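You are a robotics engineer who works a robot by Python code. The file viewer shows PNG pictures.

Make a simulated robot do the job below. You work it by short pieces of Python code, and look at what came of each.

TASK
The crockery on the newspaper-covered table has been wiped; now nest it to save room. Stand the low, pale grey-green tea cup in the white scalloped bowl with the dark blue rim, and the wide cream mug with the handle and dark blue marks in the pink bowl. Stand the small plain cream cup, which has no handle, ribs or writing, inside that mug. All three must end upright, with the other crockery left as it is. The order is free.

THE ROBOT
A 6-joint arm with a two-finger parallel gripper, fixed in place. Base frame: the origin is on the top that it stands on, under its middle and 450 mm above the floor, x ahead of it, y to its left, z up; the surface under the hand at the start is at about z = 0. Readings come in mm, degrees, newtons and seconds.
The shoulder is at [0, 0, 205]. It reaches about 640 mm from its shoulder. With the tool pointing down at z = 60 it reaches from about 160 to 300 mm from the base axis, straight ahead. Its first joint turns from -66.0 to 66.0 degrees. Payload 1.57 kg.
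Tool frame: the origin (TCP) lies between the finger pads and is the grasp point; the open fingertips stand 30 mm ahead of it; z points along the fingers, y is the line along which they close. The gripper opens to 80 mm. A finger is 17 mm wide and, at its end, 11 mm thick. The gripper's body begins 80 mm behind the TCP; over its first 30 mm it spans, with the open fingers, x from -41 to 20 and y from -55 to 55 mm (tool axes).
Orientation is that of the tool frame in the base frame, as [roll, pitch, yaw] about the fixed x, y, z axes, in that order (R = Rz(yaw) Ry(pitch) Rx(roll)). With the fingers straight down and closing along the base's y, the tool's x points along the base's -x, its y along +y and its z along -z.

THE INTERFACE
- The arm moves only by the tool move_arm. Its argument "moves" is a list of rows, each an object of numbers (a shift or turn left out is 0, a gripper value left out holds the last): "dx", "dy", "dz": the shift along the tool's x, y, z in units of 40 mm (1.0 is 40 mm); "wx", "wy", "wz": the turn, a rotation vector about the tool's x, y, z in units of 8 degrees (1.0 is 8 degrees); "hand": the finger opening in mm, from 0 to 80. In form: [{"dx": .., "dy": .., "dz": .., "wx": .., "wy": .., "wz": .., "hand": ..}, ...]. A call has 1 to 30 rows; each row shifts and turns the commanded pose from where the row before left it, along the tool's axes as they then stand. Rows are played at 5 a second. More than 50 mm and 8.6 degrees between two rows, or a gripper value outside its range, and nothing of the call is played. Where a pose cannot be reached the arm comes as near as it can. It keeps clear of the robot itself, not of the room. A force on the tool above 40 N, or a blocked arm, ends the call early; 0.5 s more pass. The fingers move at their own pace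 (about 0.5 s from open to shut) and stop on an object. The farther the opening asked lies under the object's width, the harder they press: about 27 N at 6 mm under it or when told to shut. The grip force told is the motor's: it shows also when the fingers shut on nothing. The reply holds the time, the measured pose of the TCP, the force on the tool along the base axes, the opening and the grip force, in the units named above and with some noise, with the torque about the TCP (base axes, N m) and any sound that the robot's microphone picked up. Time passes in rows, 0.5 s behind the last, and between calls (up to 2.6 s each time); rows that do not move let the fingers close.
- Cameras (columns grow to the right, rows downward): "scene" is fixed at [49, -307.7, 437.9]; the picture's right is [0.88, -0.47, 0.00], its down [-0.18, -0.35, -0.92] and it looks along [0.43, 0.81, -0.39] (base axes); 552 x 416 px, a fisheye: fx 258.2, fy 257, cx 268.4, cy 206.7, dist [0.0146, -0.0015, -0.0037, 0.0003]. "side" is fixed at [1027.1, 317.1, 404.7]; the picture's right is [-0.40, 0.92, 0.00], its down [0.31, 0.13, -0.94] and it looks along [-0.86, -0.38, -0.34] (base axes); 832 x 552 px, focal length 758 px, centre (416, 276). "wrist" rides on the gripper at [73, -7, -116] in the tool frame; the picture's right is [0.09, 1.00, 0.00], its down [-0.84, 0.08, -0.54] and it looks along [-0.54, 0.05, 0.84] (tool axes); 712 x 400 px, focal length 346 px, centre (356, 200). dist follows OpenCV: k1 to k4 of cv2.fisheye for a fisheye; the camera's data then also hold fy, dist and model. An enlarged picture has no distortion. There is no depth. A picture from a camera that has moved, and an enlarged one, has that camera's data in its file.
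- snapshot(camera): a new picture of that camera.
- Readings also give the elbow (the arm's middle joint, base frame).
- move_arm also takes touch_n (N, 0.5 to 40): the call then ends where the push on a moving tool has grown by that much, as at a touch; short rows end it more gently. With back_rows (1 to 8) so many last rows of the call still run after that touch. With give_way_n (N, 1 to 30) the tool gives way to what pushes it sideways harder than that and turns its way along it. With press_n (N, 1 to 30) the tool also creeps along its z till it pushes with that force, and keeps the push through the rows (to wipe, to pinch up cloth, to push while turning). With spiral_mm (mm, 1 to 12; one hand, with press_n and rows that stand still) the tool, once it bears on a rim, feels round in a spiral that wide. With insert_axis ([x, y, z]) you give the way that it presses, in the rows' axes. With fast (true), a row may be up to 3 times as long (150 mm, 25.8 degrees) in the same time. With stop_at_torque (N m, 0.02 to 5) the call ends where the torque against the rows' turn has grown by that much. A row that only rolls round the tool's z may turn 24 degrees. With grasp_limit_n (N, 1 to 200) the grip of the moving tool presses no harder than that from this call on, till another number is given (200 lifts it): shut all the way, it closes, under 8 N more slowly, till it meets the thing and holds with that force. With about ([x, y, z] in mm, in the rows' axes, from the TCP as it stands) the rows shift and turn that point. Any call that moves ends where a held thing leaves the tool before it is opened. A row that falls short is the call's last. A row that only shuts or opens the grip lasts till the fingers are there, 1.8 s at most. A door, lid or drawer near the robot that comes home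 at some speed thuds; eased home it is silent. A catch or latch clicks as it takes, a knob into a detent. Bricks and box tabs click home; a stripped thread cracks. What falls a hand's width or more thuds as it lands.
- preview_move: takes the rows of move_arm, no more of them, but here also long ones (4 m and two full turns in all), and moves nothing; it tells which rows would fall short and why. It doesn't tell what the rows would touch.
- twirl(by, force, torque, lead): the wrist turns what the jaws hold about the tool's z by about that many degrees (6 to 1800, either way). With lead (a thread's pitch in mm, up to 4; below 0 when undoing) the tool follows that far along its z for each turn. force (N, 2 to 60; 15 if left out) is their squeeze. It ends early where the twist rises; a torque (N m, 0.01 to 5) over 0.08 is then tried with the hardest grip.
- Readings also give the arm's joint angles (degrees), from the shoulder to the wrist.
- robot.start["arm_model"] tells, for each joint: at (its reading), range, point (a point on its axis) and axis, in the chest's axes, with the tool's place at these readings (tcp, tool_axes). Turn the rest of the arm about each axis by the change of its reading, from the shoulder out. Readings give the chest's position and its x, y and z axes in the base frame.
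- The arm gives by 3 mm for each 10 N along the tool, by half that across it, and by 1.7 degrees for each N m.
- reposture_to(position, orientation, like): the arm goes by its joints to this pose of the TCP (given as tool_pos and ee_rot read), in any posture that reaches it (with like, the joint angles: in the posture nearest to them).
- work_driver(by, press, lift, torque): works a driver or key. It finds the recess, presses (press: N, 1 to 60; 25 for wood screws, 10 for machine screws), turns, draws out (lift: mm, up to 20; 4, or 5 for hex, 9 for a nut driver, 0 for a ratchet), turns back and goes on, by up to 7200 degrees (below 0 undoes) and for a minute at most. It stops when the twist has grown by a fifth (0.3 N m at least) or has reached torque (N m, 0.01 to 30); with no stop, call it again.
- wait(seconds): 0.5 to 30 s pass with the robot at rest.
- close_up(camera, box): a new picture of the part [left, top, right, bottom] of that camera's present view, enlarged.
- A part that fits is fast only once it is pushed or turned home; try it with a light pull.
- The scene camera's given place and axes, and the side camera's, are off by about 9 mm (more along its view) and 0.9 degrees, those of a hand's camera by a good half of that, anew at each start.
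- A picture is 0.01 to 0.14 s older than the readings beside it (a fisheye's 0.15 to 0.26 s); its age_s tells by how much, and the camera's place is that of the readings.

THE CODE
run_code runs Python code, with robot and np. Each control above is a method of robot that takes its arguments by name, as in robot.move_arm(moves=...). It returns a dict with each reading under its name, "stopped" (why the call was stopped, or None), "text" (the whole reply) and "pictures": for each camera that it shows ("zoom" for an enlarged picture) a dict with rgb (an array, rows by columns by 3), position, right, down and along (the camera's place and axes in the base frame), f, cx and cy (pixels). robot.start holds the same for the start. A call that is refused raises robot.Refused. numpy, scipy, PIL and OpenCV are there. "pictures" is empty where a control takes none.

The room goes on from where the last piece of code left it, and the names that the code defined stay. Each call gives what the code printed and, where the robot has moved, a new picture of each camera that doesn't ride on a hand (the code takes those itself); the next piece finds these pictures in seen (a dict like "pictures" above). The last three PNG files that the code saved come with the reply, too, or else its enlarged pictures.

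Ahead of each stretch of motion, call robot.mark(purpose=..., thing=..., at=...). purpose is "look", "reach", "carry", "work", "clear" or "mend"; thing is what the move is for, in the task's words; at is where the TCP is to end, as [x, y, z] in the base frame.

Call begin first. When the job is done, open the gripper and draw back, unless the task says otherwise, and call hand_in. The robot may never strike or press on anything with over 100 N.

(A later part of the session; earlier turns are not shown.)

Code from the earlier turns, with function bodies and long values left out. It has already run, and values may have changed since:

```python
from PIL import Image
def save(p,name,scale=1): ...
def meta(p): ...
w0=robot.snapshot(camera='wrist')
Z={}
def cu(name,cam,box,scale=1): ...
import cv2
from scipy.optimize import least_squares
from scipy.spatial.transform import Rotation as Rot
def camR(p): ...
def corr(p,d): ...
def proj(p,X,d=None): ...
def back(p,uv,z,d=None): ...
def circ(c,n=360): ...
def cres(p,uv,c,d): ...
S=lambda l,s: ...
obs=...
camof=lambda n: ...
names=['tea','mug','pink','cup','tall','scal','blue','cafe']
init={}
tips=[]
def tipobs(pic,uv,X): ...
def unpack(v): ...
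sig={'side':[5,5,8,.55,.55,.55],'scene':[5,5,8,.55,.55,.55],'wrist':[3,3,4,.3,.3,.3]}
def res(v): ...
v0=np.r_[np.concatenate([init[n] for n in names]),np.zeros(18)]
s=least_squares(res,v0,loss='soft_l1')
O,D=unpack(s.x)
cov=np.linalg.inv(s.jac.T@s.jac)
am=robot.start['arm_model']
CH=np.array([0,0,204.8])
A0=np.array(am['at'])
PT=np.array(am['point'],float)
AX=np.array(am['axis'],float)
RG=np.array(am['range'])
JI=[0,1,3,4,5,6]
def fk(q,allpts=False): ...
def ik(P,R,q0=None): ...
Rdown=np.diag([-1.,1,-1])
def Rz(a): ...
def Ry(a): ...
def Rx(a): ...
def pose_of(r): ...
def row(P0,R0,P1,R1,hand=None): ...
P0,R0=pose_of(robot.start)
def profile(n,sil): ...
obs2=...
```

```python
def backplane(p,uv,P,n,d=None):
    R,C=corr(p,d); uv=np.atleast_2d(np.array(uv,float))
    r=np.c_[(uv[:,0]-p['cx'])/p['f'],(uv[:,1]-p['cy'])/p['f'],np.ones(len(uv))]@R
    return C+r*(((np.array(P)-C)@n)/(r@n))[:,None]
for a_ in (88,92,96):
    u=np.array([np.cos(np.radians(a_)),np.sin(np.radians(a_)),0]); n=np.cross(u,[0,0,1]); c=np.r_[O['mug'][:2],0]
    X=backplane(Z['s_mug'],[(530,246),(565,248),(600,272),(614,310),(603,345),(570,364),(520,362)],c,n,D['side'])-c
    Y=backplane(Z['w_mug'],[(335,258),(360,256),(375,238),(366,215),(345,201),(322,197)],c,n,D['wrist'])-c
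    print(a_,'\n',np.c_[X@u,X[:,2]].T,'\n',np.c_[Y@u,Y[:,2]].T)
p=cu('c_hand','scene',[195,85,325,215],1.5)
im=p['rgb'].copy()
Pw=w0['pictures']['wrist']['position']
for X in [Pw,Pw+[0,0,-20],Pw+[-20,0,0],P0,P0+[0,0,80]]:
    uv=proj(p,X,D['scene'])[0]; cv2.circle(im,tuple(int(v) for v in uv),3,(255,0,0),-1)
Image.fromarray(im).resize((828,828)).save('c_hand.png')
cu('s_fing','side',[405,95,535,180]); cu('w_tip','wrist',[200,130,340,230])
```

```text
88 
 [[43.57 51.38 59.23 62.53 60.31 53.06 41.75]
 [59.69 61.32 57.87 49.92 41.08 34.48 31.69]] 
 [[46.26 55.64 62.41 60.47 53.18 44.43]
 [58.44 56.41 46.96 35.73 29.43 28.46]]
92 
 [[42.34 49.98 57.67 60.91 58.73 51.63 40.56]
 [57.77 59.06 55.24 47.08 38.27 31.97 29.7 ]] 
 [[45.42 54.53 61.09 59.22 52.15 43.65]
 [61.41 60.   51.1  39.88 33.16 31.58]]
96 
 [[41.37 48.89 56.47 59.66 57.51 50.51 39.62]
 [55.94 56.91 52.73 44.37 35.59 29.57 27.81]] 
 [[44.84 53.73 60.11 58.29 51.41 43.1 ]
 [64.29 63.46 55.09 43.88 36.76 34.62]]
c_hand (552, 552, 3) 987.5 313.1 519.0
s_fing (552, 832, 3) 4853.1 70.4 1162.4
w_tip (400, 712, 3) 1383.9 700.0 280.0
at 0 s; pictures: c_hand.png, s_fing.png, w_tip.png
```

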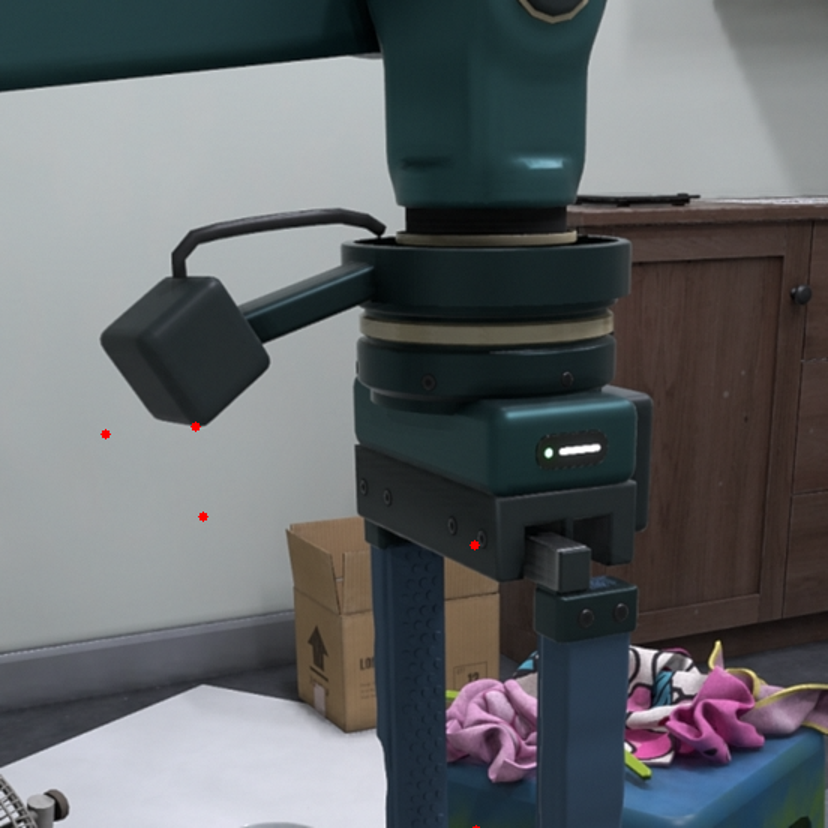

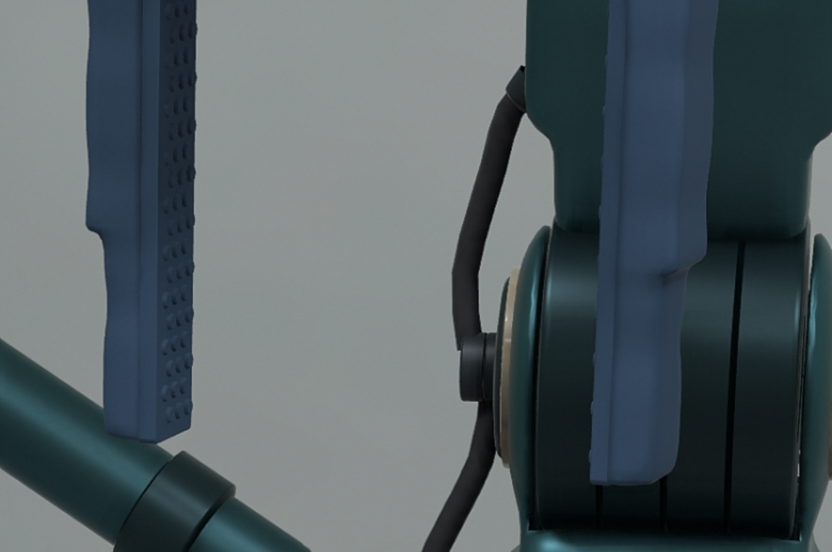

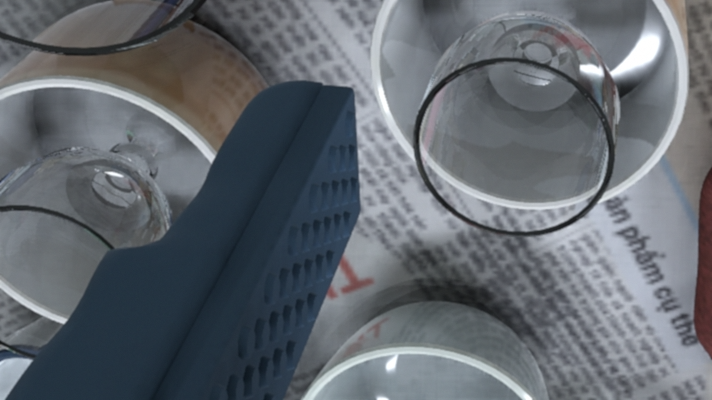

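```python
from scipy.interpolate import CubicSpline, PchipInterpolator
from scipy.spatial.transform import Slerp, RotationSpline
ez=np.array([0,0,1.])
def dirv(a): return np.array([np.cos(np.radians(a)),np.sin(np.radians(a)),0])
def pinch(c,phi,al,be,s,d,top=1.2):
    # c: rim mid-line circle; returns TCP pose
    u=dirv(phi); v=dirv(phi+90*s); a=np.radians(al); b=np.radians(be)
    w=np.sin(a)*u+np.cos(a)*ez; n=np.cos(a)*u-np.sin(a)*ez
    z=-(np.cos(b)*w+np.sin(b)*v); x=np.cos(b)*v-np.sin(b)*w; y=np.cross(z,x)
    v0=(17*np.cos(b)-d*np.tan(b))/2; half=(17*np.cos(b)+d*np.tan(b))/2; sag=half**2/(2*c[3])
    rim=np.array([c[0],c[1],c[2]+top])+u*(c[3]-sag/2)
    corner=rim-d*w+v0*v
    return corner-8.5*x-30*z, np.c_[x,y,z]
def boxpts(x0,x1,y0,y1,z0,z1,st=3):
    g=np.stack(np.meshgrid(*[np.linspace(a,b,max(2,int(abs(b-a)/st)+1)) for a,b in((x0,x1),(y0,y1),(z0,z1))]),-1).reshape(-1,3); return g
def toolpts(h):
    L=[]
    for s in(1,-1):
        L+= [boxpts(-8.5,8.5,s*h/2,s*(h/2+11),-8,30),boxpts(-9,9,s*h/2,s*(h/2+15),-80,-8,5)]
    L+=[boxpts(-41,20,-55,55,-150,-80,8),boxpts(62,102,-25,11,-155,-114,8)]
    return np.concatenate(L)
def clear(P,R,h,skip=(),extra=None):
    X=toolpts(h) if extra is None else extra
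    X=X@R.T+P; out={}
    for n,c in O.items():
        if n in skip: continue
        dr=np.hypot(X[:,0]-c[0],X[:,1]-c[1])-c[3]-(2.5 if n=='pink' else 1.6); dz=X[:,2]-c[2]-1.5
        out[n]=np.where((dr<0)&(dz<0),np.maximum(dr,dz),np.hypot(np.maximum(dr,0),np.maximum(dz,0))).min()
    return [(k,round(float(v),1)) for k,v in sorted(out.items(),key=lambda t:t[1])[:3]]
def rep(name,P,R,h,skip=()):
    az=np.degrees(np.arctan2(P[1],P[0]))
    q,e=ik(P,R,np.array([-az,55,50,0,60,14.])); print(name,P,'q',q.round(0),'err',round(e,1),clear(P,R,h,skip))
for be in (22,26):
    P,R=pinch(O['tea'],88,9,be,1,15); rep(f'tea pick {be}',P,R,26,['tea']); rep(' up',P+[0,0,65],R,4)
    c=np.r_[O['scal'][:2]-5*dirv(75)[:2],O['tea'][2]+5,O['tea'][3]]
    P,R=pinch(c,75,9,be,1,15); rep(' place',P,R,8,['tea','scal']); rep(' up',P+[0,0,60],R,4,['tea'])
for be in (30,34):
    P,R=pinch(O['mug'],-95,4,be,-1,26); rep(f'mug pick {be}',P,R,28,['tea','mug']); rep(' up',P+[0,0,65],R,4)
    c=np.r_[O['pink'][:2],O['mug'][2]+5,O['mug'][3]]
    P,R=pinch(c,-77,4,be,-1,26); rep(' place',P,R,20,['mug','pink']); rep(' up',P+[0,0,60],R,4,['tea'])
for be in (26,28,30):
  for ph in (-15,-25):
    P,R=pinch(O['cup'],ph,6.3,be,-1,13); rep(f'cup pick {be} {ph}',P,R,20,['cup']); rep(' up',P+[0,0,50],R,4)
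  for ph in (-70,-85,-100):
    c=np.r_[O['pink'][:2]-7*dirv(ph)[:2],O['cup'][2]+10,O['cup'][3]]
    P,R=pinch(c,ph,6.3,be,-1,13); rep(f' place {ph}',P,R,8,['mug','pink']); rep('  up',P+[0,0,30],R,4,['tea'])
```

```text
tea pick 22 [426.22  -6.55  66.86] q [-11.  43.  87. -24.  33.  29.] err 0.0 [('mug', 17.4), ('sh2', 37.4), ('blue', 56.4)]
 up [426.22  -6.55 131.86] q [-11.  37.  77. -18.  48.  21.] err 0.0 [('mug', 43.3), ('tea', 48.6), ('scal', 87.0)]
 place [ 453.78 -110.08   71.86] q [  3.  54.  62. -18.  46.  21.] err 0.0 [('g1', 37.1), ('sh2', 44.6), ('or1', 50.6)]
 up [ 453.78 -110.08  131.86] q [  3.  51.  49. -15.  60.  15.] err 0.0 [('g1', 39.7), ('scal', 45.4), ('or1', 74.5)]
tea pick 26 [424.93  -6.61  66.55] q [-10.  40.  96. -35.  24.  40.] err 0.0 [('mug', 17.1), ('sh2', 28.2), ('blue', 46.0)]
 up [424.93  -6.61 131.55] q [-11.  33.  86. -22.  39.  26.] err 0.0 [('mug', 43.9), ('tea', 48.6), ('scal', 86.8)]
 place [ 452.51 -109.85   71.55] q [  3.  50.  73. -23.  35.  27.] err 0.0 [('sh2', 34.5), ('g1', 36.6), ('gl3', 41.6)]
 up [ 452.51 -109.85  131.55] q [  3.  45.  63. -18.  49.  19.] err 0.0 [('g1', 38.0), ('scal', 45.4), ('or1', 75.2)]
mug pick 30 [481.04  12.46  74.33] q [-8. 50. 69. -6. 30. 18.] err 0.0 [('sh2', 25.8), ('or2', 57.5), ('scal', 81.7)]
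 up [481.04  12.46 139.33] q [-8. 45. 59. -4. 45. 16.] err 0.0 [('mug', 38.4), ('tea', 65.7), ('sh2', 89.3)]
 place [473.36 164.59  79.33] q [-25.  56.  55.  -4.  38.  15.] err 0.0 [('tall', 27.8), ('cup', 85.0), ('cafe', 103.7)]
 up [473.36 164.59 139.33] q [-25.  54.  43.  -3.  53.  14.] err 0.0 [('pink', 57.3), ('mug', 71.1), ('tall', 78.5)]
mug pick 34 [480.55  12.72  73.73] q [ -8.  48.  79. -12.  20.  24.] err 0.0 [('sh2', 15.0), ('or2', 46.7), ('blue', 76.0)]
 up [480.55  12.72 138.73] q [-8. 41. 70. -7. 35. 19.] err 0.0 [('mug', 38.4), ('tea', 66.3), ('sh2', 78.2)]
 place [472.81 164.69  78.73] q [-25.  53.  66.  -8.  27.  19.] err 0.0 [('tall', 19.8), ('cup', 79.5), ('cafe', 94.4)]
 up [472.81 164.69 138.73] q [-25.  48.  57.  -6.  41.  17.] err 0.0 [('pink', 57.3), ('mug', 71.5), ('tall', 75.7)]
cup pick 26 -15 [385.22 235.11  83.99] q [-25.  62.  34.  25.  72. -54.] err 0.0 [('pink', 0.3), ('tall', 9.5), ('sau', 37.2)]
 up [385.22 235.11 133.99] q [-25.  67.   8.  23.  91. -45.] err 0.3 [('tall', 31.8), ('cup', 36.2), ('pink', 51.7)]
cup pick 26 -25 [381.62 230.3   83.99] q [-26.  54.  52.  24.  59. -47.] err 0.0 [('pink', 1.0), ('tall', 6.0), ('sau', 39.2)]
 up [381.62 230.3  133.99] q [-26.  51.  43.  22.  70. -42.] err 0.0 [('tall', 27.0), ('cup', 36.2), ('pink', 51.8)]
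 place -70 [470.99 178.2   93.99] q [-24.  64.  32.   5.  58.   3.] err 0.0 [('tall', 51.9), ('cup', 88.3), ('sh2', 115.1)]
  up [470.99 178.2  123.99] q [-24.  69.  12.   4.  73.   5.] err 0.3 [('pink', 41.1), ('tall', 69.7), ('mug', 78.9)]
 place -85 [463.8  179.28  93.99] q [-28.  58.  46.  -6.  50.  27.] err 0.0 [('tall', 48.5), ('cup', 83.4), ('cafe', 102.5)]
  up [463.8  179.28 123.99] q [-28.  58.  37.  -5.  59.  26.] err 0.0 [('pink', 41.1), ('tall', 66.1), ('mug', 79.4)]
 place -100 [457.13 182.18  93.99] q [-32.  58.  48. -16.  52.  51.] err 0.0 [('tall', 43.8), ('bw', 79.1), ('cup', 79.4)]
  up [457.13 182.18 123.99] q [-32.  58.  39. -15.  60.  48.] err 0.0 [('pink', 41.1), ('tall', 57.3), ('mug', 79.1)]
cup pick 28 -15 [385.01 234.5   83.78] q [-24.  60.  39.  27.  69. -56.] err 0.0 [('pink', 0.4), ('tall', 7.8), ('sau', 37.2)]
 up [385.01 234.5  133.78] q [-24.  60.  25.  25.  82. -50.] err 0.0 [('tall', 31.7), ('cup', 36.2), ('pink', 51.7)]
cup pick 28 -25 [381.3  229.73  83.78] q [-25.  52.  56.  27.  56. -50.] err 0.0 [('pink', 1.0), ('tall', 4.4), ('sau', 39.3)]
 up [381.3  229.73 133.78] q [-26.  49.  48.  24.  67. -44.] err 0.0 [('tall', 27.0), ('cup', 36.2), ('pink', 51.8)]
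 place -70 [470.37 178.03  93.78] q [-24.  59.  42.   5.  50.   3.] err 0.0 [('tall', 47.3), ('cup', 87.6), ('sh2', 111.8)]
  up [470.37 178.03 123.78] q [-24.  59.  34.   4.  59.   4.] err 0.0 [('pink', 41.1), ('tall', 68.6), ('mug', 79.0)]
 place -85 [463.15 179.27  93.78] q [-28.  55.  53.  -8.  44.  29.] err 0.0 [('tall', 43.7), ('cup', 82.5), ('cafe', 97.6)]
  up [463.15 179.27 123.78] q [-28.  54.  47.  -7.  51.  28.] err 0.0 [('pink', 41.1), ('tall', 65.0), ('mug', 79.4)]
 place -100 [456.51 182.34  93.78] q [-32.  56.  54. -20.  47.  55.] err 0.0 [('tall', 41.8), ('bw', 75.4), ('cup', 78.5)]
  up [456.51 182.34 123.78] q [-32.  55.  47. -18.  54.  51.] err 0.0 [('pink', 41.1), ('tall', 56.1), ('mug', 79.2)]
cup pick 30 -15 [384.79 233.91  83.54] q [-23.  58.  43.  30.  66. -59.] err 0.0 [('pink', 0.5), ('tall', 6.2), ('sau', 37.2)]
 up [384.79 233.91 133.54] q [-24.  57.  32.  27.  77. -53.] err 0.0 [('tall', 31.5), ('cup', 36.2), ('pink', 51.7)]
cup pick 30 -25 [380.99 229.2   83.54] q [-25.  51.  59.  29.  54. -53.] err 0.0 [('pink', 0.9), ('tall', 2.9), ('sau', 39.3)]
 up [380.99 229.2  133.54] q [-25.  47.  52.  26.  63. -47.] err 0.0 [('tall', 26.8), ('cup', 36.2), ('pink', 51.8)]
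 place -70 [469.77 177.87  93.54] q [-24.  56.  49.   5.  44.   3.] err 0.0 [('tall', 42.8), ('cup', 86.9), ('sh2', 108.7)]
  up [469.77 177.87 123.54] q [-24.  55.  43.   4.  51.   4.] err 0.0 [('pink', 41.1), ('tall', 67.5), ('mug', 79.1)]
 place -85 [462.53 179.27  93.54] q [-29.  53.  59. -11.  38.  32.] err 0.0 [('tall', 38.9), ('cup', 81.7), ('cafe', 93.0)]
  up [462.53 179.27 123.54] q [-29.  51.  54.  -9.  45.  30.] err 0.0 [('pink', 41.1), ('tall', 63.8), ('mug', 79.3)]
 place -100 [455.91 182.5   93.54] q [-33.  54.  60. -24.  42.  59.] err 0.0 [('tall', 38.5), ('bw', 72.0), ('cup', 77.5)]
  up [455.91 182.5  123.54] q [-33.  52.  54. -21.  49.  55.] err 0.0 [('pink', 41.1), ('tall', 55.0), ('mug', 79.4)]
at 0 s; pictures: none, as the robot has not moved
```

```python
cmd={'P':P0.copy(),'R':R0.copy(),'h':80.}
def path(wps,vmax=150,wmax=30,rad=25,nmin=2):
    """wps: list of (P,R,hand); rounded corners, eased timing; returns list of poses"""
    Ps=[cmd['P']]+[w[0] for w in wps]; Rs=[cmd['R']]+[w[1] for w in wps]; Hs=[cmd['h']]
    for w in wps: Hs.append(Hs[-1] if w[2] is None else w[2])
    L=[max(np.linalg.norm(Ps[i+1]-Ps[i]),np.degrees(Rot.from_matrix(Rs[i].T@Rs[i+1]).magnitude())*vmax/wmax,.5) for i in range(len(wps))]
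    s=np.r_[0,np.cumsum(L)]; V=np.c_[np.array(Ps),[Rot.from_matrix(Rs[0].T@r).as_rotvec() for r in Rs],Hs]
    def at(t):
        r=min(rad,t,s[-1]-t); tt=t+np.linspace(-r,r,21)
        return np.array([np.interp(tt,s,V[:,k]).mean() for k in range(7)])
    n=max(nmin,int(np.ceil(s[-1]/(vmax*.2)))+2)
    wv=np.array([min(1,(i+.6)/2.6,(n-i-.4)/2.6) for i in range(n)]); ts=np.cumsum(wv)/wv.sum()*s[-1]; ts[-1]=s[-1]
    out=[]
    for t in ts:
        v=at(t); out.append((v[:3],Rs[0]@Rot.from_rotvec(v[3:6]).as_matrix(),float(np.clip(v[6],0,80))))
    return out
def torows(poses):
    P,R=cmd['P'],cmd['R']; rows=[]
    for p,r,h in poses: rows.append(row(P,R,p,r,h)); P,R=p,r
    return rows
def check(poses,skip=(),held=None,hskip=()):
    q=None
    for p,r,h in poses:
        az=np.degrees(np.arctan2(p[1],p[0]))
        q,e=ik(p,r,np.array([-az,45,60,0,60,14.]) if q is None else q)
        print(p.round(0),round(h),q.round(0),round(e,1),clear(p,r,h,skip)[:2],'' if held is None else clear(p,r,h,hskip,held)[:2])
    print(robot.preview_move(moves=torows(poses))['text'])
last=None
def go(poses,**kw):
    global last
    r=robot.move_arm(moves=torows(poses),**kw); last=r
    P,R=pose_of(r)
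    if r['stopped']: cmd.update(P=P,R=R,h=poses[-1][2])
    else: cmd.update(P=poses[-1][0].copy(),R=poses[-1][1].copy(),h=poses[-1][2])
    print(r['text']); print('pos err',P-poses[-1][0],'rot err',np.degrees(Rot.from_matrix(R@poses[-1][1].T).as_rotvec()))
    return r
def overlay(p,d,items,name,scale=1,pts=None):
    im=cv2.resize(p['rgb'].astype(np.uint8),None,fx=scale,fy=scale,interpolation=cv2.INTER_CUBIC)
    for c in items:
        X=circ(c,72) if len(c)==4 and np.ndim(c)==1 else c
        for uv in (proj(p,X,d)+.5)*scale-.5:
            if np.all(np.abs(uv)<5000): cv2.circle(im,(int(round(uv[0])),int(round(uv[1]))),1,(255,0,0),-1)
    Image.fromarray(im).save(name)
Pg,Rg=pinch(O['tea'],88,9,20,1,15)
pre=Pg-Rg[:,2]*36
poses=path([(pre-Rg[:,2]*55,Rg,26),(pre,Rg,26)],rad=45)
check(poses)
robot.mark(purpose='reach',thing='pale grey-green tea cup',at=Pg.round(0).tolist())
r=go(poses)
w1=robot.snapshot(camera='wrist')['pictures']['wrist']; Z['w1']=w1
overlay(w1,D['wrist'],[O[k] for k in('tea','mug','scal','pink')],'w1.png',2)
```

```text
[233.  16. 256.] 78 [-14.   4.  81.  -0.  94.  14.] 0.0 [('blue', 124.5), ('gl3', 129.9)] 
[249.  16. 246.] 73 [-14.   5.  83.  -2.  90.  14.] 0.0 [('blue', 115.0), ('gl3', 121.3)] 
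[273.  14. 230.] 65 [-14.   9.  84.  -4.  83.  15.] 0.0 [('blue', 102.4), ('sh2', 105.2)] 
[298.  13. 215.] 57 [-14.  12.  85.  -6.  76.  15.] 0.0 [('sh2', 89.0), ('blue', 97.6)] 
[323.  12. 199.] 50 [-14.  16.  85.  -8.  69.  17.] 0.0 [('sh2', 73.4), ('gl3', 99.7)] 
[347.  10. 183.] 42 [-14.  20.  85. -11.  63.  19.] 0.0 [('sh2', 60.8), ('or2', 90.3)] 
[371.   9. 166.] 34 [-14.  25.  84. -14.  57.  21.] 0.0 [('sh2', 60.7), ('or2', 81.2)] 
[391.   6. 146.] 29 [-14.  29.  84. -16.  52.  23.] 0.0 [('mug', 63.6), ('tea', 67.7)] 
[406.   3. 123.] 26 [-13.  34.  84. -19.  46.  24.] 0.0 [('mug', 38.5), ('tea', 43.4)] 
[412.   0. 107.] 26 [-12.  37.  84. -19.  43.  25.] 0.0 [('tea', 26.6), ('mug', 26.7)] 
[415.  -1. 100.] 26 [-12.  38.  84. -20.  42.  25.] 0.0 [('tea', 20.3), ('mug', 24.2)] 
every row is in reach
time_s: 2.9
tool_pos: [415.3, 0.4, 100.0]
ee_rot: [-170.4, 19.7, -178.9]
wrist_force: [-0.3, 0.5, -0.1]
ft_torque: [0.02, -0.01, 0.0]
width: 26.0
grasp_force: 0.1
joint angles: [-12.0, 38.4, 0.0, 83.0, -19.5, 42.7, 25.1]
elbow: [155.2, 32.5, 371.4]
joints allow a turn about the tool's z of: [140.0, -190.0]
chest position: [-0.2, 0.4, 204.6]
chest axes: [[1.0, 0.0, 0.0], [0.0, 1.0, 0.0], [0.0, 0.0, 1.0]]
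pos err [ 0.52  1.21 -0.37] rot err [-0.03  0.04 -0.17]
at 3 s; pictures: scene, side, w1.png
```

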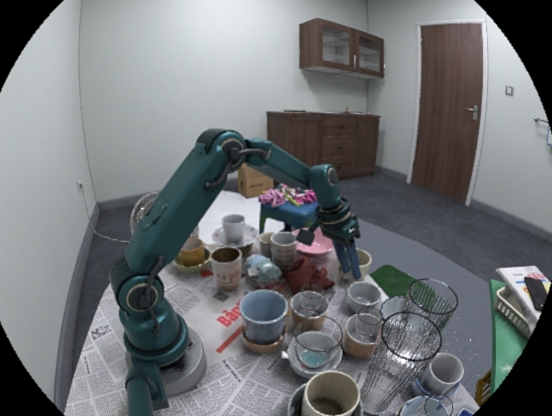

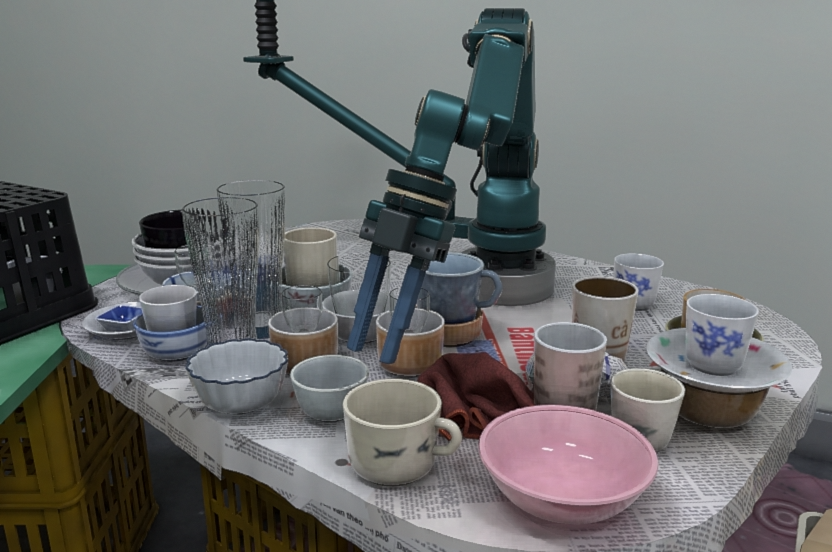

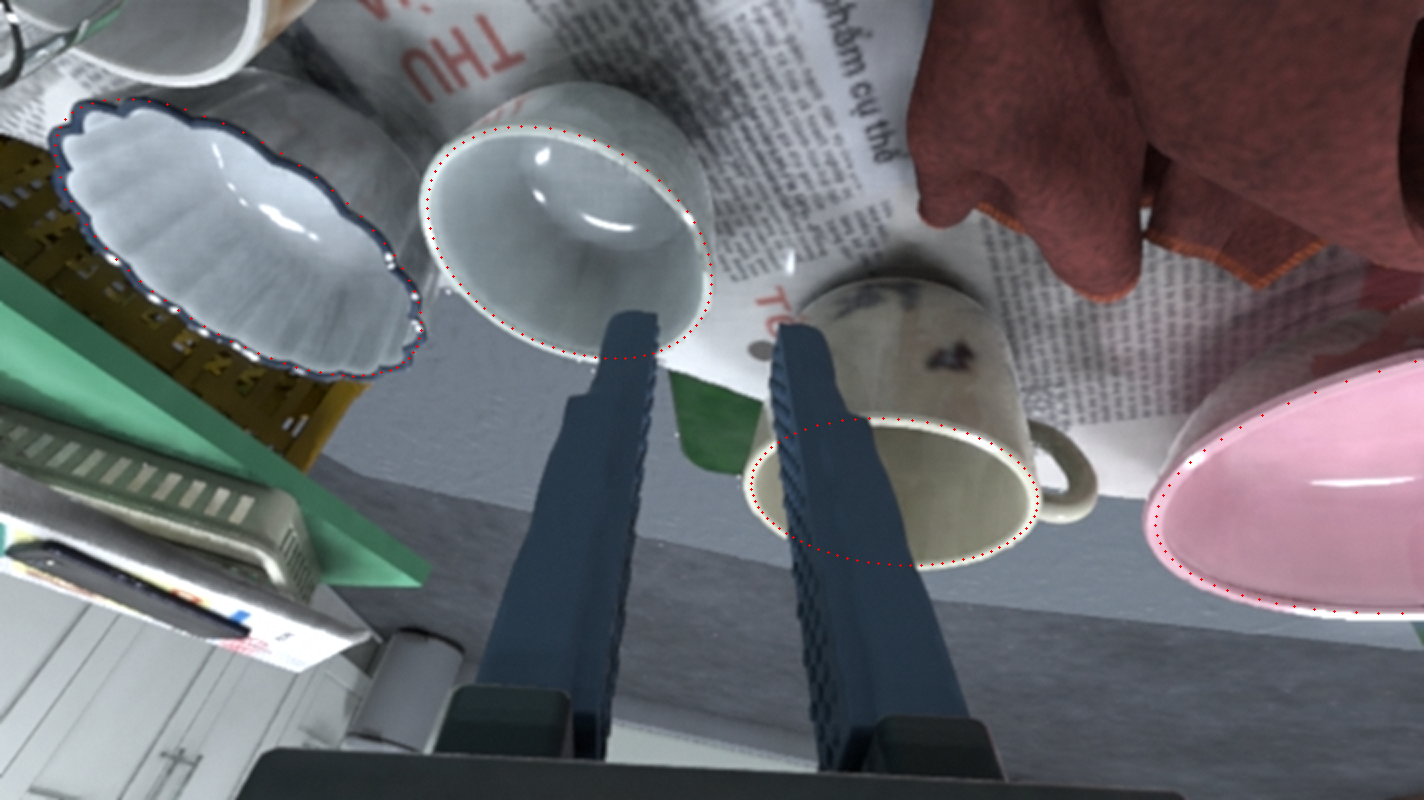

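```python
def tipcorners(r,h=None):
    P,R=pose_of(r); h=r['width'] if h is None else h
    return np.array([[x,s*y,30] for s in(-1,1) for y in(h/2,h/2+11) for x in(-8.5,8.5)])@R.T+P
def look(name,cam,X,half,items,scale=1):
    base=robot.snapshot(camera=cam)['pictures'][cam]
    if cam=='scene':
        R,C=corr(base,D[cam]); q=R@(np.array(X)-C); th=np.arctan2(np.hypot(q[0],q[1]),q[2]); uv=q[:2]/np.hypot(q[0],q[1])*th*258+[base['cx'],base['cy']]
    else: uv=proj(base,np.array(X,float),D[cam])[0]
    H,W=base['rgb'].shape[:2]; hy=half*(H/W if cam!='scene' else 1)
    box=[max(0,uv[0]-half),max(0,uv[1]-hy),min(W,uv[0]+half),min(H,uv[1]+hy)]
    p=robot.close_up(camera=cam,box=[int(round(v)) for v in box])['pictures']['zoom']; Z[name]=p
    overlay(p,D[cam],items,name+'.png',scale); return p
T=tipcorners(last); r1=last
look('s_1','side',T.mean(0),70,[T,O['tea']],1.5); look('c_1','scene',T.mean(0),35,[T,O['tea']],1.5); look('w_1','wrist',T.mean(0),70,[T,O['tea']],1.5)
print(proj(Z['s_1'],T,D['side'])*1.5,proj(Z['c_1'],T,D['scene'])*1.5,proj(Z['w_1'],T,D['wrist'])*1.5)
```

```text
[[493.14 378.49]
 [559.64 368.35]
 [408.81 345.16]
 [476.71 335.76]
 [696.04 458.68]
 [759.13 446.74]
 [783.44 493.22]
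 [845.02 480.49]] [[458.05 390.43]
 [401.02 436.13]
 [497.2  413.94]
 [439.48 460.71]
 [370.89 338.08]
 [315.45 381.44]
 [336.12 317.2 ]
 [281.33 359.64]] [[314.19 403.95]
 [326.9  153.83]
 [138.18 390.26]
 [140.48 138.43]
 [725.58 435.97]
 [762.37 189.79]
 [897.7  449.37]
 [944.44 204.83]]
at 3 s; pictures: s_1.png, c_1.png, w_1.png
```

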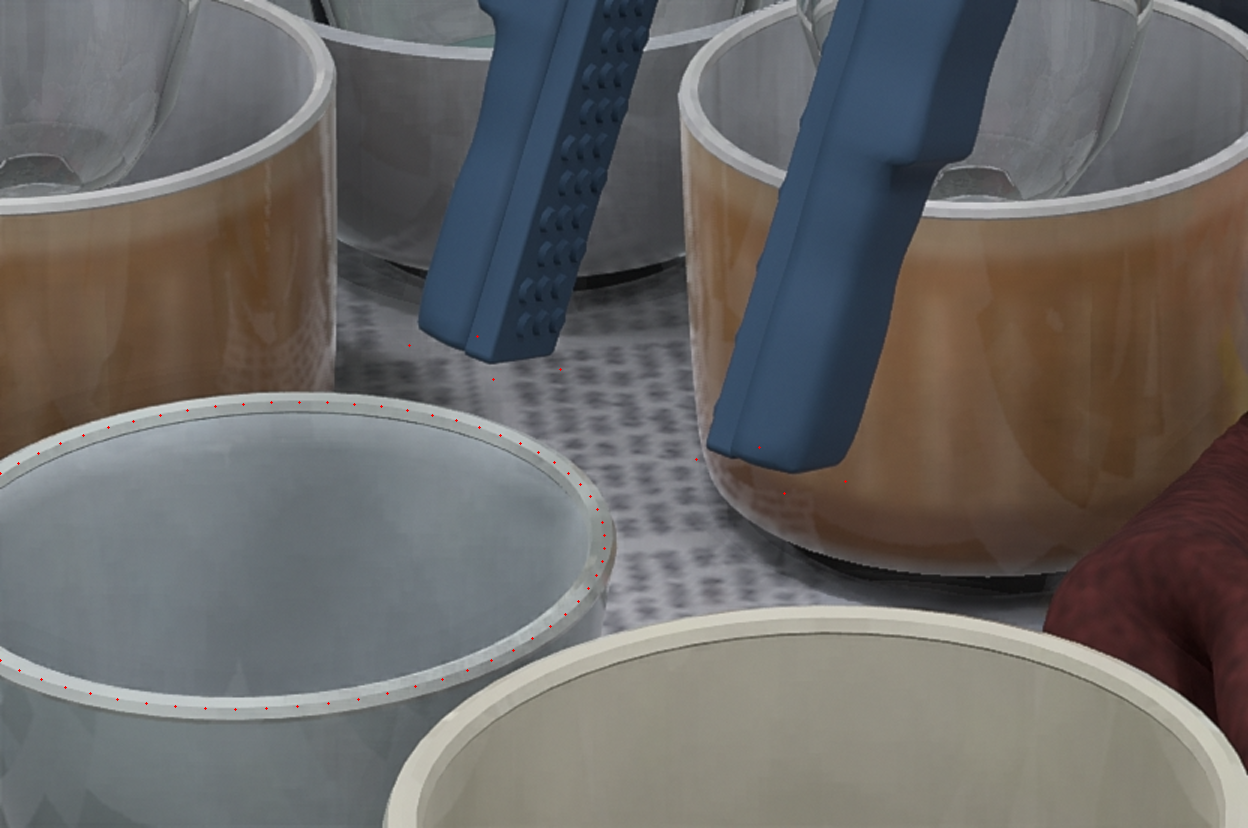

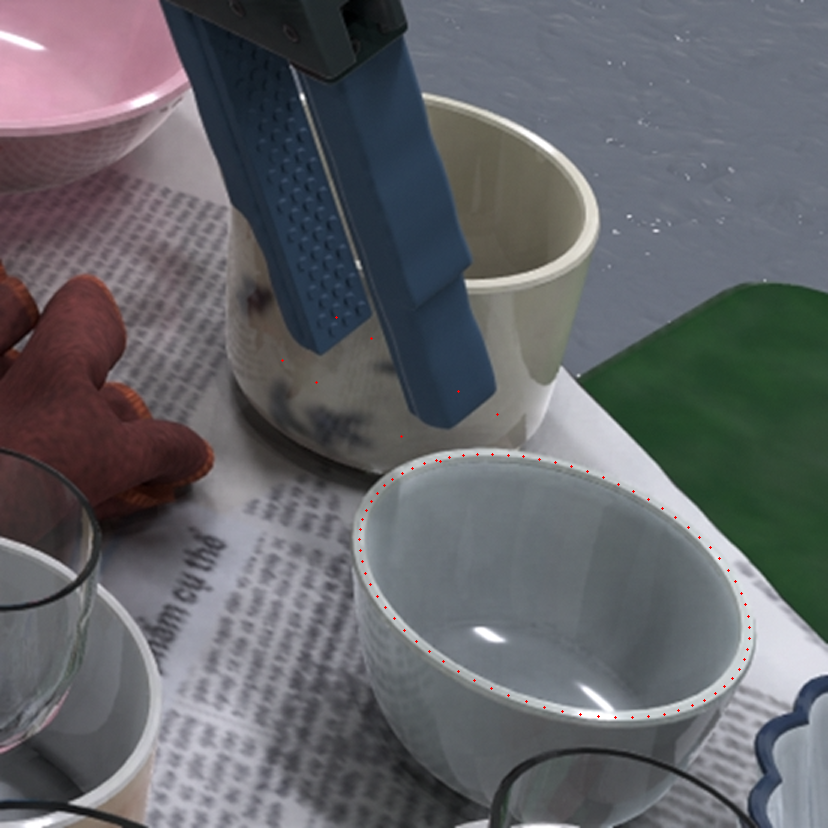

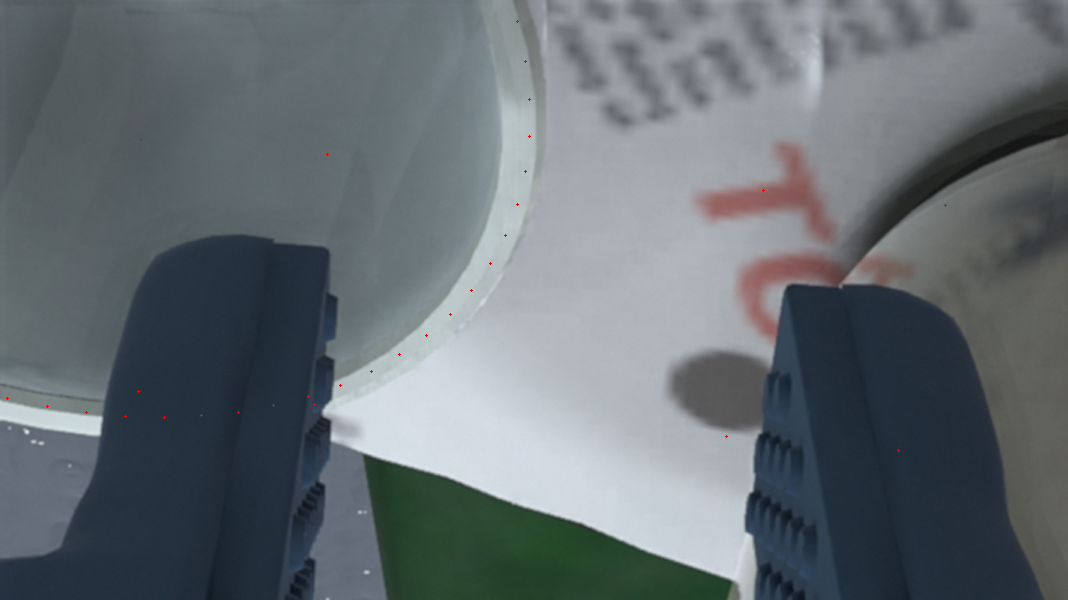

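```python
U=lambda l,s:((np.array(l,float)+.5)/s-.5)
obs+=[('tea','w1',U([(425,205),(445,150),(520,129),(600,145),(670,190),(703,245),(708,290),(690,330),(570,354),(500,325),(445,265)],2)),
('tea','w_1',U([(500,10),(518,120),(500,220),(450,310),(370,378),(60,418)],1.5)),
('mug','w1',U([(749,485),(765,450),(900,422),(970,435),(1020,468),(1036,505),(1000,550),(930,566),(770,525)],2)),
('scal','w1',U([(55,150),(78,105),(140,102),(215,124),(300,170),(370,230),(412,290),(418,345),(370,376),(300,372),(200,330),(100,250)],2)),
('pink','w1',U([(1153,520),(1175,475),(1240,425),(1330,382),(1410,358),(1180,568),(1260,600),(1350,612),(1415,613)],2))]
tp=[('w_1',r1,(329,247),1.5,1,-1),('w_1',r1,(788,286),1.5,1,1),('w_tip',robot.start,(354,88),1,1,-1),('w_tip',robot.start,(359,212),1,-1,-1),
('s_1',r1,(493,362),1.5,-1,-1),('s_1',r1,(552,353),1.5,1,-1),('s_1',r1,(707,447),1.5,-1,1),
('c_1',r1,(320,353),1.5,1,1),('c_1',r1,(372,315),1.5,-1,1),
('s_fing',robot.start,(158,442),1,-1,-1),('s_fing',robot.start,(190,428),1,1,-1),('s_fing',robot.start,(590,481),1,-1,1)]
def res(v):
    O_,D_=unpack(v); hw,dy,Lz=v[-3:]
    r=[cres(Z[p],uv,O_[n],D_[camof(p)])/(1.5 if n=='scal' else .6) for n,p,uv in obs]
    r+=[D_[k]/sig[k] for k in D_]
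    for p,rd,uv,sc,sx,sy in tp:
        P,R=pose_of(rd); X=P+R@[sx*hw,sy*(rd['width']/2+dy),Lz]
        r.append((proj(Z[p],X,D_[camof(p)])[0]-U(uv,sc))*np.linalg.norm(X-Z[p]['position'])/Z[p]['f']/.5)
    r.append([(Lz-30)/1.5])
    return np.concatenate(r)
s=least_squares(res,np.r_[s.x[:50],8,.5,30],loss='soft_l1'); On,Dn=unpack(s.x)
for k in On: print(k,On[k],On[k]-O[k])
print(Dn,s.x[-3:],np.sqrt(np.mean(s.fun**2)),s.fun[-25:])
```

```text
tea [429.08 -49.4   47.72  38.53] [-3.94 -2.66 -2.13  0.32]
mug [488.86  50.62  66.75  42.21] [-3.21 -1.84 -2.16  0.37]
pink [468.11 205.41  46.84  72.05] [-3.37 -0.64 -2.64  0.61]
cup [351.92 253.12  62.85  32.2 ] [-4.01 -0.17 -2.36  0.22]
tall [352.2  176.55  98.89  33.22] [-4.04 -0.7  -1.98  0.21]
scal [ 448.91 -149.44   50.52   51.17] [-3.76 -3.49 -1.83  0.53]
blue [195.57 -13.73  98.64  41.97] [-5.44 -1.97 -1.48  0.34]
cafe [192.72 178.96  96.47  35.47] [-5.21 -0.47 -1.76  0.25]
{'side': array([-2.64,  3.86, -0.16, -0.07,  0.57,  0.5 ]), 'scene': array([ 2.71,  8.35, -4.94, -0.19,  0.22, -0.33]), 'wrist': array([-0.11, -5.6 ,  0.11,  0.05,  0.21, -0.19])} [ 8.03  0.74 28.59] 0.7235352780921521 [ 0.77  0.49  0.04  0.16 -1.59  0.42 -1.16  0.3   0.32  0.71  1.17  0.7
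  0.39  0.49  0.13  1.46 -0.02  0.3  -0.67 -0.11  0.21 -0.7   0.06 -0.22
 -0.94]
at 3 s; pictures: none, as the robot has not moved
```

```python
def adopt():
    global D
    O.update({k:v.copy() for k,v in On.items()}); D=Dn
    for n in dict.fromkeys(o[0] for o in obs2):
        oo=[o for o in obs2 if o[0]==n]
        O[n]=least_squares(lambda c:np.concatenate([cres(Z[p],uv,c,D[camof(p)]) for _,p,uv in oo]),O[n]).x
adopt(); print({k:v.round(1).tolist() for k,v in O.items()})
Pg,Rg=pinch(O['tea'],88,9,20,1,16.5,top=.8)
Pg=Pg-np.array([.3,.7,0])
poses=path([(Pg-Rg[:,2]*20,Rg,24),(Pg,Rg,20)],vmax=70,rad=10)
poses+=[(Pg,Rg,10.),(Pg,Rg,0.),(Pg,Rg,0.)]
check(poses,['tea'])
robot.mark(purpose='reach',thing='pale grey-green tea cup',at=Pg.round(0).tolist())
r=go(poses); r2=last
Z['w2']=robot.snapshot(camera='wrist')['pictures']['wrist']
overlay(Z['w2'],D['wrist'],[O[k] for k in('tea','mug','scal')],'w2.png',2)
look('s_2','side',O['tea'][:3],70,[O['tea']],1.5);
```

```text
{'tea': [429.1, -49.4, 47.7, 38.5], 'mug': [488.9, 50.6, 66.8, 42.2], 'pink': [468.1, 205.4, 46.8, 72.1], 'cup': [351.9, 253.1, 62.9, 32.2], 'tall': [352.2, 176.5, 98.9, 33.2], 'scal': [448.9, -149.4, 50.5, 51.2], 'blue': [195.6, -13.7, 98.6, 42.0], 'cafe': [192.7, 179.0, 96.5, 35.5], 'g1': [370.4, -219.1, 189.8, 40.1], 'g2': [280.9, -242.4, 190.1, 39.8], 'sh1': [345.8, -133.0, 93.7, 22.1], 'sh2': [298.0, -19.9, 93.4, 22.7], 'or1': [346.8, -132.1, 58.5, 37.9], 'or2': [296.4, -19.4, 59.3, 37.7], 'sau': [267.9, 309.6, 68.7, 68.6], 'bw': [261.9, 306.1, 119.9, 32.9], 'gl3': [242.1, -115.7, 99.5, 38.8]}
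[415.  -2.  97.] 26 [-12.  38.  84. -20.  42.  25.] 0.0 [('mug', 20.5), ('scal', 72.0)] 
[416.  -4.  88.] 25 [-11.  39.  85. -20.  40.  26.] 0.0 [('mug', 21.6), ('sh2', 65.9)] 
[419.  -8.  75.] 22 [-11.  42.  85. -21.  37.  26.] 0.0 [('mug', 21.9), ('sh2', 51.4)] 
[422.  -9.  66.] 21 [-10.  43.  85. -22.  36.  26.] 0.0 [('mug', 21.1), ('sh2', 42.7)] 
[423. -10.  63.] 20 [-10.  44.  84. -22.  35.  27.] 0.0 [('mug', 20.9), ('sh2', 39.4)] 
[423. -10.  63.] 10 [-10.  44.  84. -22.  35.  27.] 0.0 [('mug', 24.5), ('sh2', 39.4)] 
[423. -10.  63.] 0 [-10.  44.  84. -22.  35.  27.] 0.0 [('mug', 28.2), ('sh2', 39.4)] 
[423. -10.  63.] 0 [-10.  44.  84. -22.  35.  27.] 0.0 [('mug', 28.2), ('sh2', 39.4)] 
every row is in reach
time_s: 5.5
tool_pos: [423.2, -10.6, 63.4]
ee_rot: [-170.2, 19.7, -178.6]
wrist_force: [0.5, -0.1, -0.1]
mean force: [0.58, -0.12, 0.44]
ft_torque: [-0.06, 0.0, 0.04]
width: 4.9
grasp_force: 26.6
joint angles: [-10.0, 44.1, 0.0, 84.2, -21.9, 35.6, 26.5]
elbow: [169.0, 29.6, 350.9]
joints allow a turn about the tool's z of: [140.0, -200.0]
chest position: [-0.2, 0.4, 204.6]
chest axes: [[1.0, 0.0, 0.0], [0.0, 1.0, 0.0], [0.0, 0.0, 1.0]]
pos err [ 0.27 -0.75  0.46] rot err [-0.22  0.04  0.06]
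at 5 s; pictures: scene, side, w2.png, s_2.png
```

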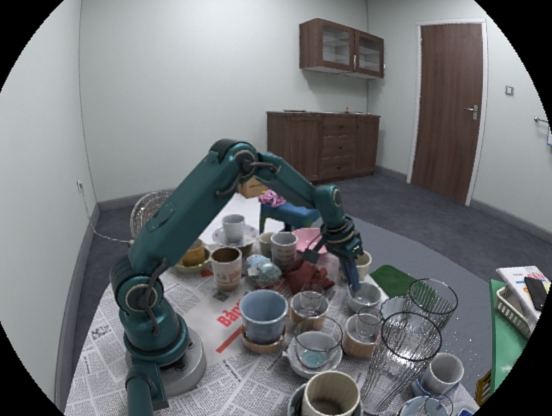

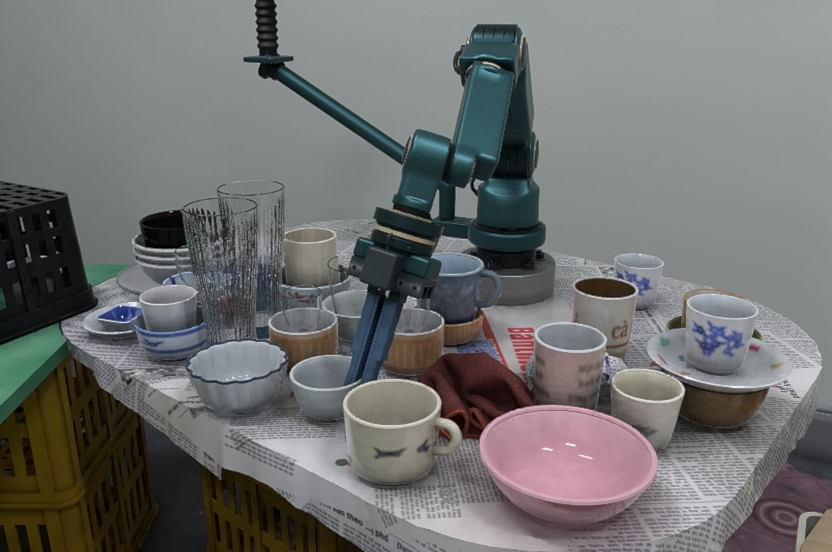

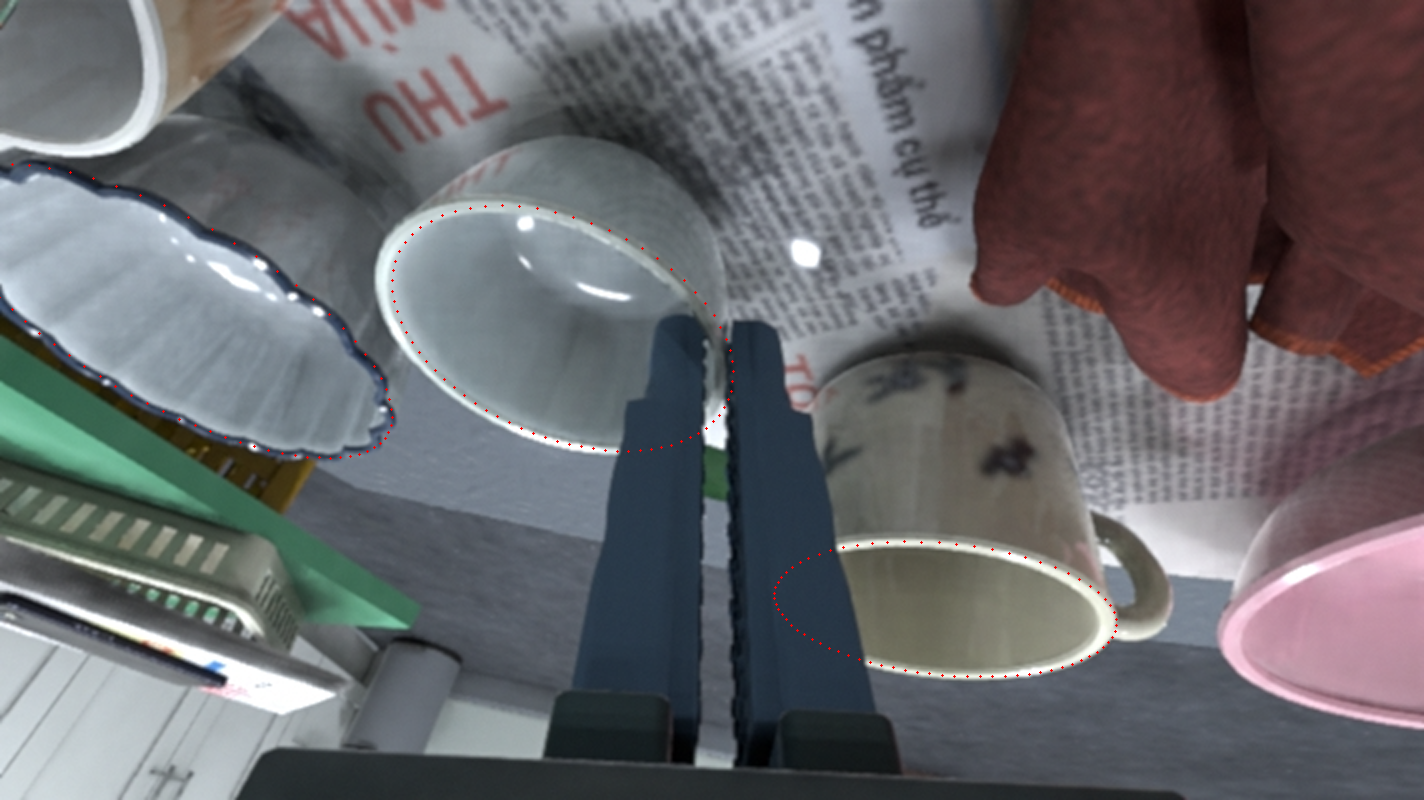

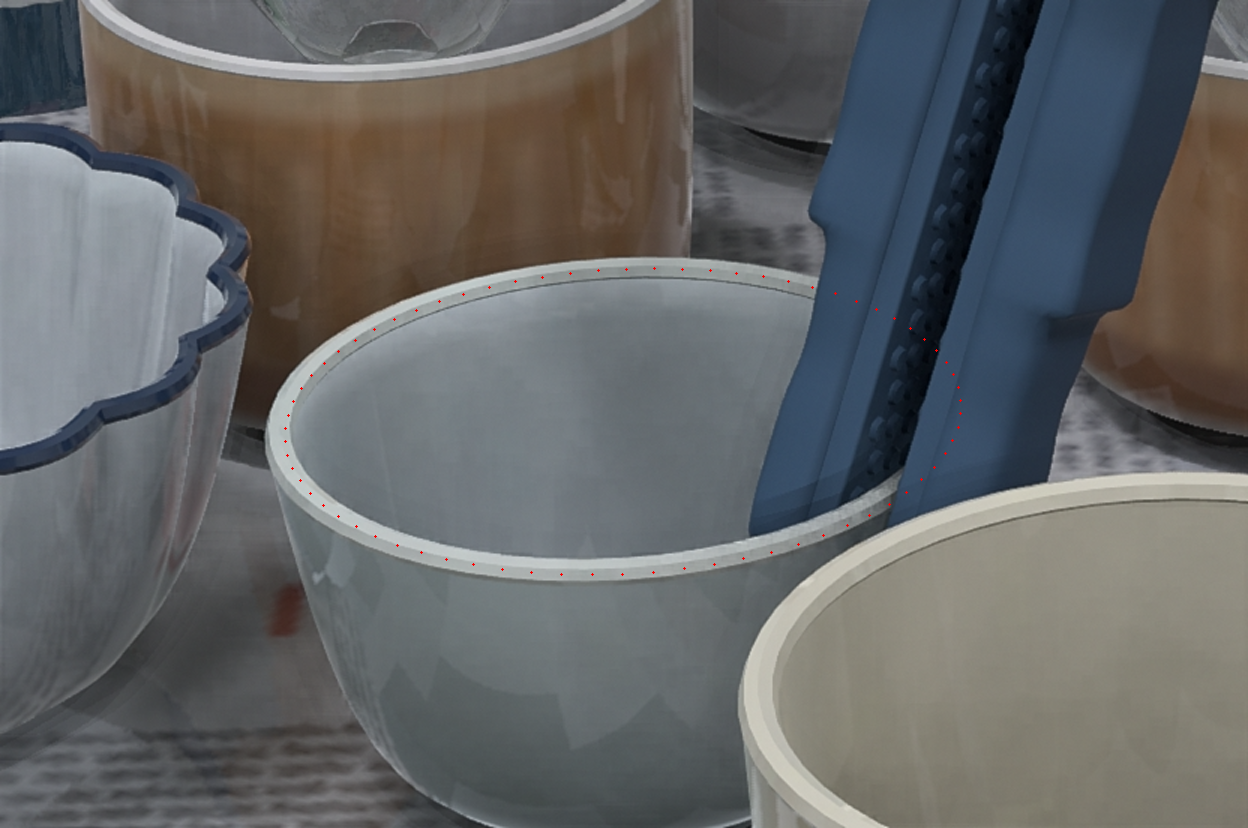

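```python
def bodypts(c,prof):
    return np.concatenate([circ([c[0],c[1],z,r],36) for z,r in prof]+[circ([c[0],c[1],prof[0][0],r],24) for r in (5,12)])
prof={'tea':[(0,18),(3,21.5),(8,27),(13,30.8),(18,33.3),(28,36.4),(38,38.5),(48.5,40.1)],
 'mug':[(0,28),(3,33),(8,38),(13,40),(28,41.3),(48,42.8),(67.5,44)],
 'cup':[(0,19),(3,22),(8,25.2),(18,28),(28,29.8),(48,32.2),(63.5,33.7)]}
def grab(n,c,rd):
    P,R=pose_of(rd); return dict(c=R.T@(np.array(c[:3])-P),ax=R.T@ez,pts=(bodypts(c,prof[n])-P)@R)
H=grab('tea',[429.1,-50.5,47.7],r2)
Rp=Rz(-13)@Rg; cp=np.r_[O['scal'][:2]-4.5*dirv(75)[:2],47.7+6]
Pp=cp-Rp@H['c']; print(Pp)
poses=path([(Pg+[0,3,70],Rg,0),(Pp+[0,0,64],Rp,0),(Pp+[0,0,18],Rp,0)],vmax=110,rad=24)
check(poses,['tea','scal'],H['pts'],['tea'])
```

```text
[ 450.99 -113.64   69.55]
[423. -10.  68.] 0 [-10.  43.  84. -21.  36.  26.] 0.0 [('mug', 28.1), ('sh2', 44.3)] [('scal', 9.1), ('mug', 32.8)]
[423.  -9.  81.] 0 [-10.  42.  82. -20.  39.  24.] 0.0 [('mug', 27.7), ('sh2', 57.3)] [('scal', 11.7), ('mug', 32.4)]
[423.  -8. 102.] 0 [-10.  40.  79. -18.  44.  22.] 0.0 [('mug', 27.9), ('sh2', 78.3)] [('scal', 18.0), ('mug', 34.2)]
[424. -10. 121.] 0 [-10.  39.  76. -17.  49.  20.] 0.0 [('mug', 37.9), ('or2', 94.6)] [('scal', 25.8), ('mug', 40.0)]
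[426. -20. 131.] 0 [ -9.  39.  72. -16.  52.  19.] 0.0 [('mug', 49.9), ('or1', 96.1)] [('scal', 25.3), ('or1', 45.8)]
[431. -38. 133.] 0 [ -6.  41.  68. -15.  54.  18.] 0.0 [('mug', 61.9), ('or1', 87.8)] [('scal', 17.6), ('or1', 39.7)]
[437. -59. 133.] 0 [ -3.  43.  63. -15.  56.  17.] 0.0 [('mug', 76.8), ('or1', 80.4)] [('scal', 17.6), ('or1', 35.2)]
[442. -79. 133.] 0 [ -1.  46.  57. -14.  59.  15.] 0.0 [('g1', 67.9), ('or1', 76.2)] [('scal', 17.7), ('or1', 34.2)]
[447. -99. 132.] 0 [  2.  50.  51. -14.  62.  14.] 0.0 [('g1', 52.3), ('or1', 74.8)] [('scal', 16.7), ('g1', 27.8)]
[ 450. -110.  123.] 0 [  3.  52.  48. -14.  62.  14.] 0.0 [('g1', 40.9), ('or1', 71.1)] [('scal', 7.7), ('g1', 21.3)]
[ 451. -114.  105.] 0 [  4.  54.  51. -14.  58.  16.] 0.0 [('g1', 37.5), ('or1', 65.0)] [('scal', -10.2), ('g1', 19.5)]
[ 451. -114.   92.] 0 [  4.  54.  54. -15.  55.  17.] 0.0 [('g1', 37.5), ('or1', 61.2)] [('scal', -23.2), ('g1', 19.5)]
[ 451. -114.   88.] 0 [  4.  54.  55. -15.  53.  17.] 0.0 [('g1', 37.5), ('or1', 59.8)] [('scal', -28.1), ('g1', 19.5)]
every row is in reach
at 5 s; pictures: scene, side
```

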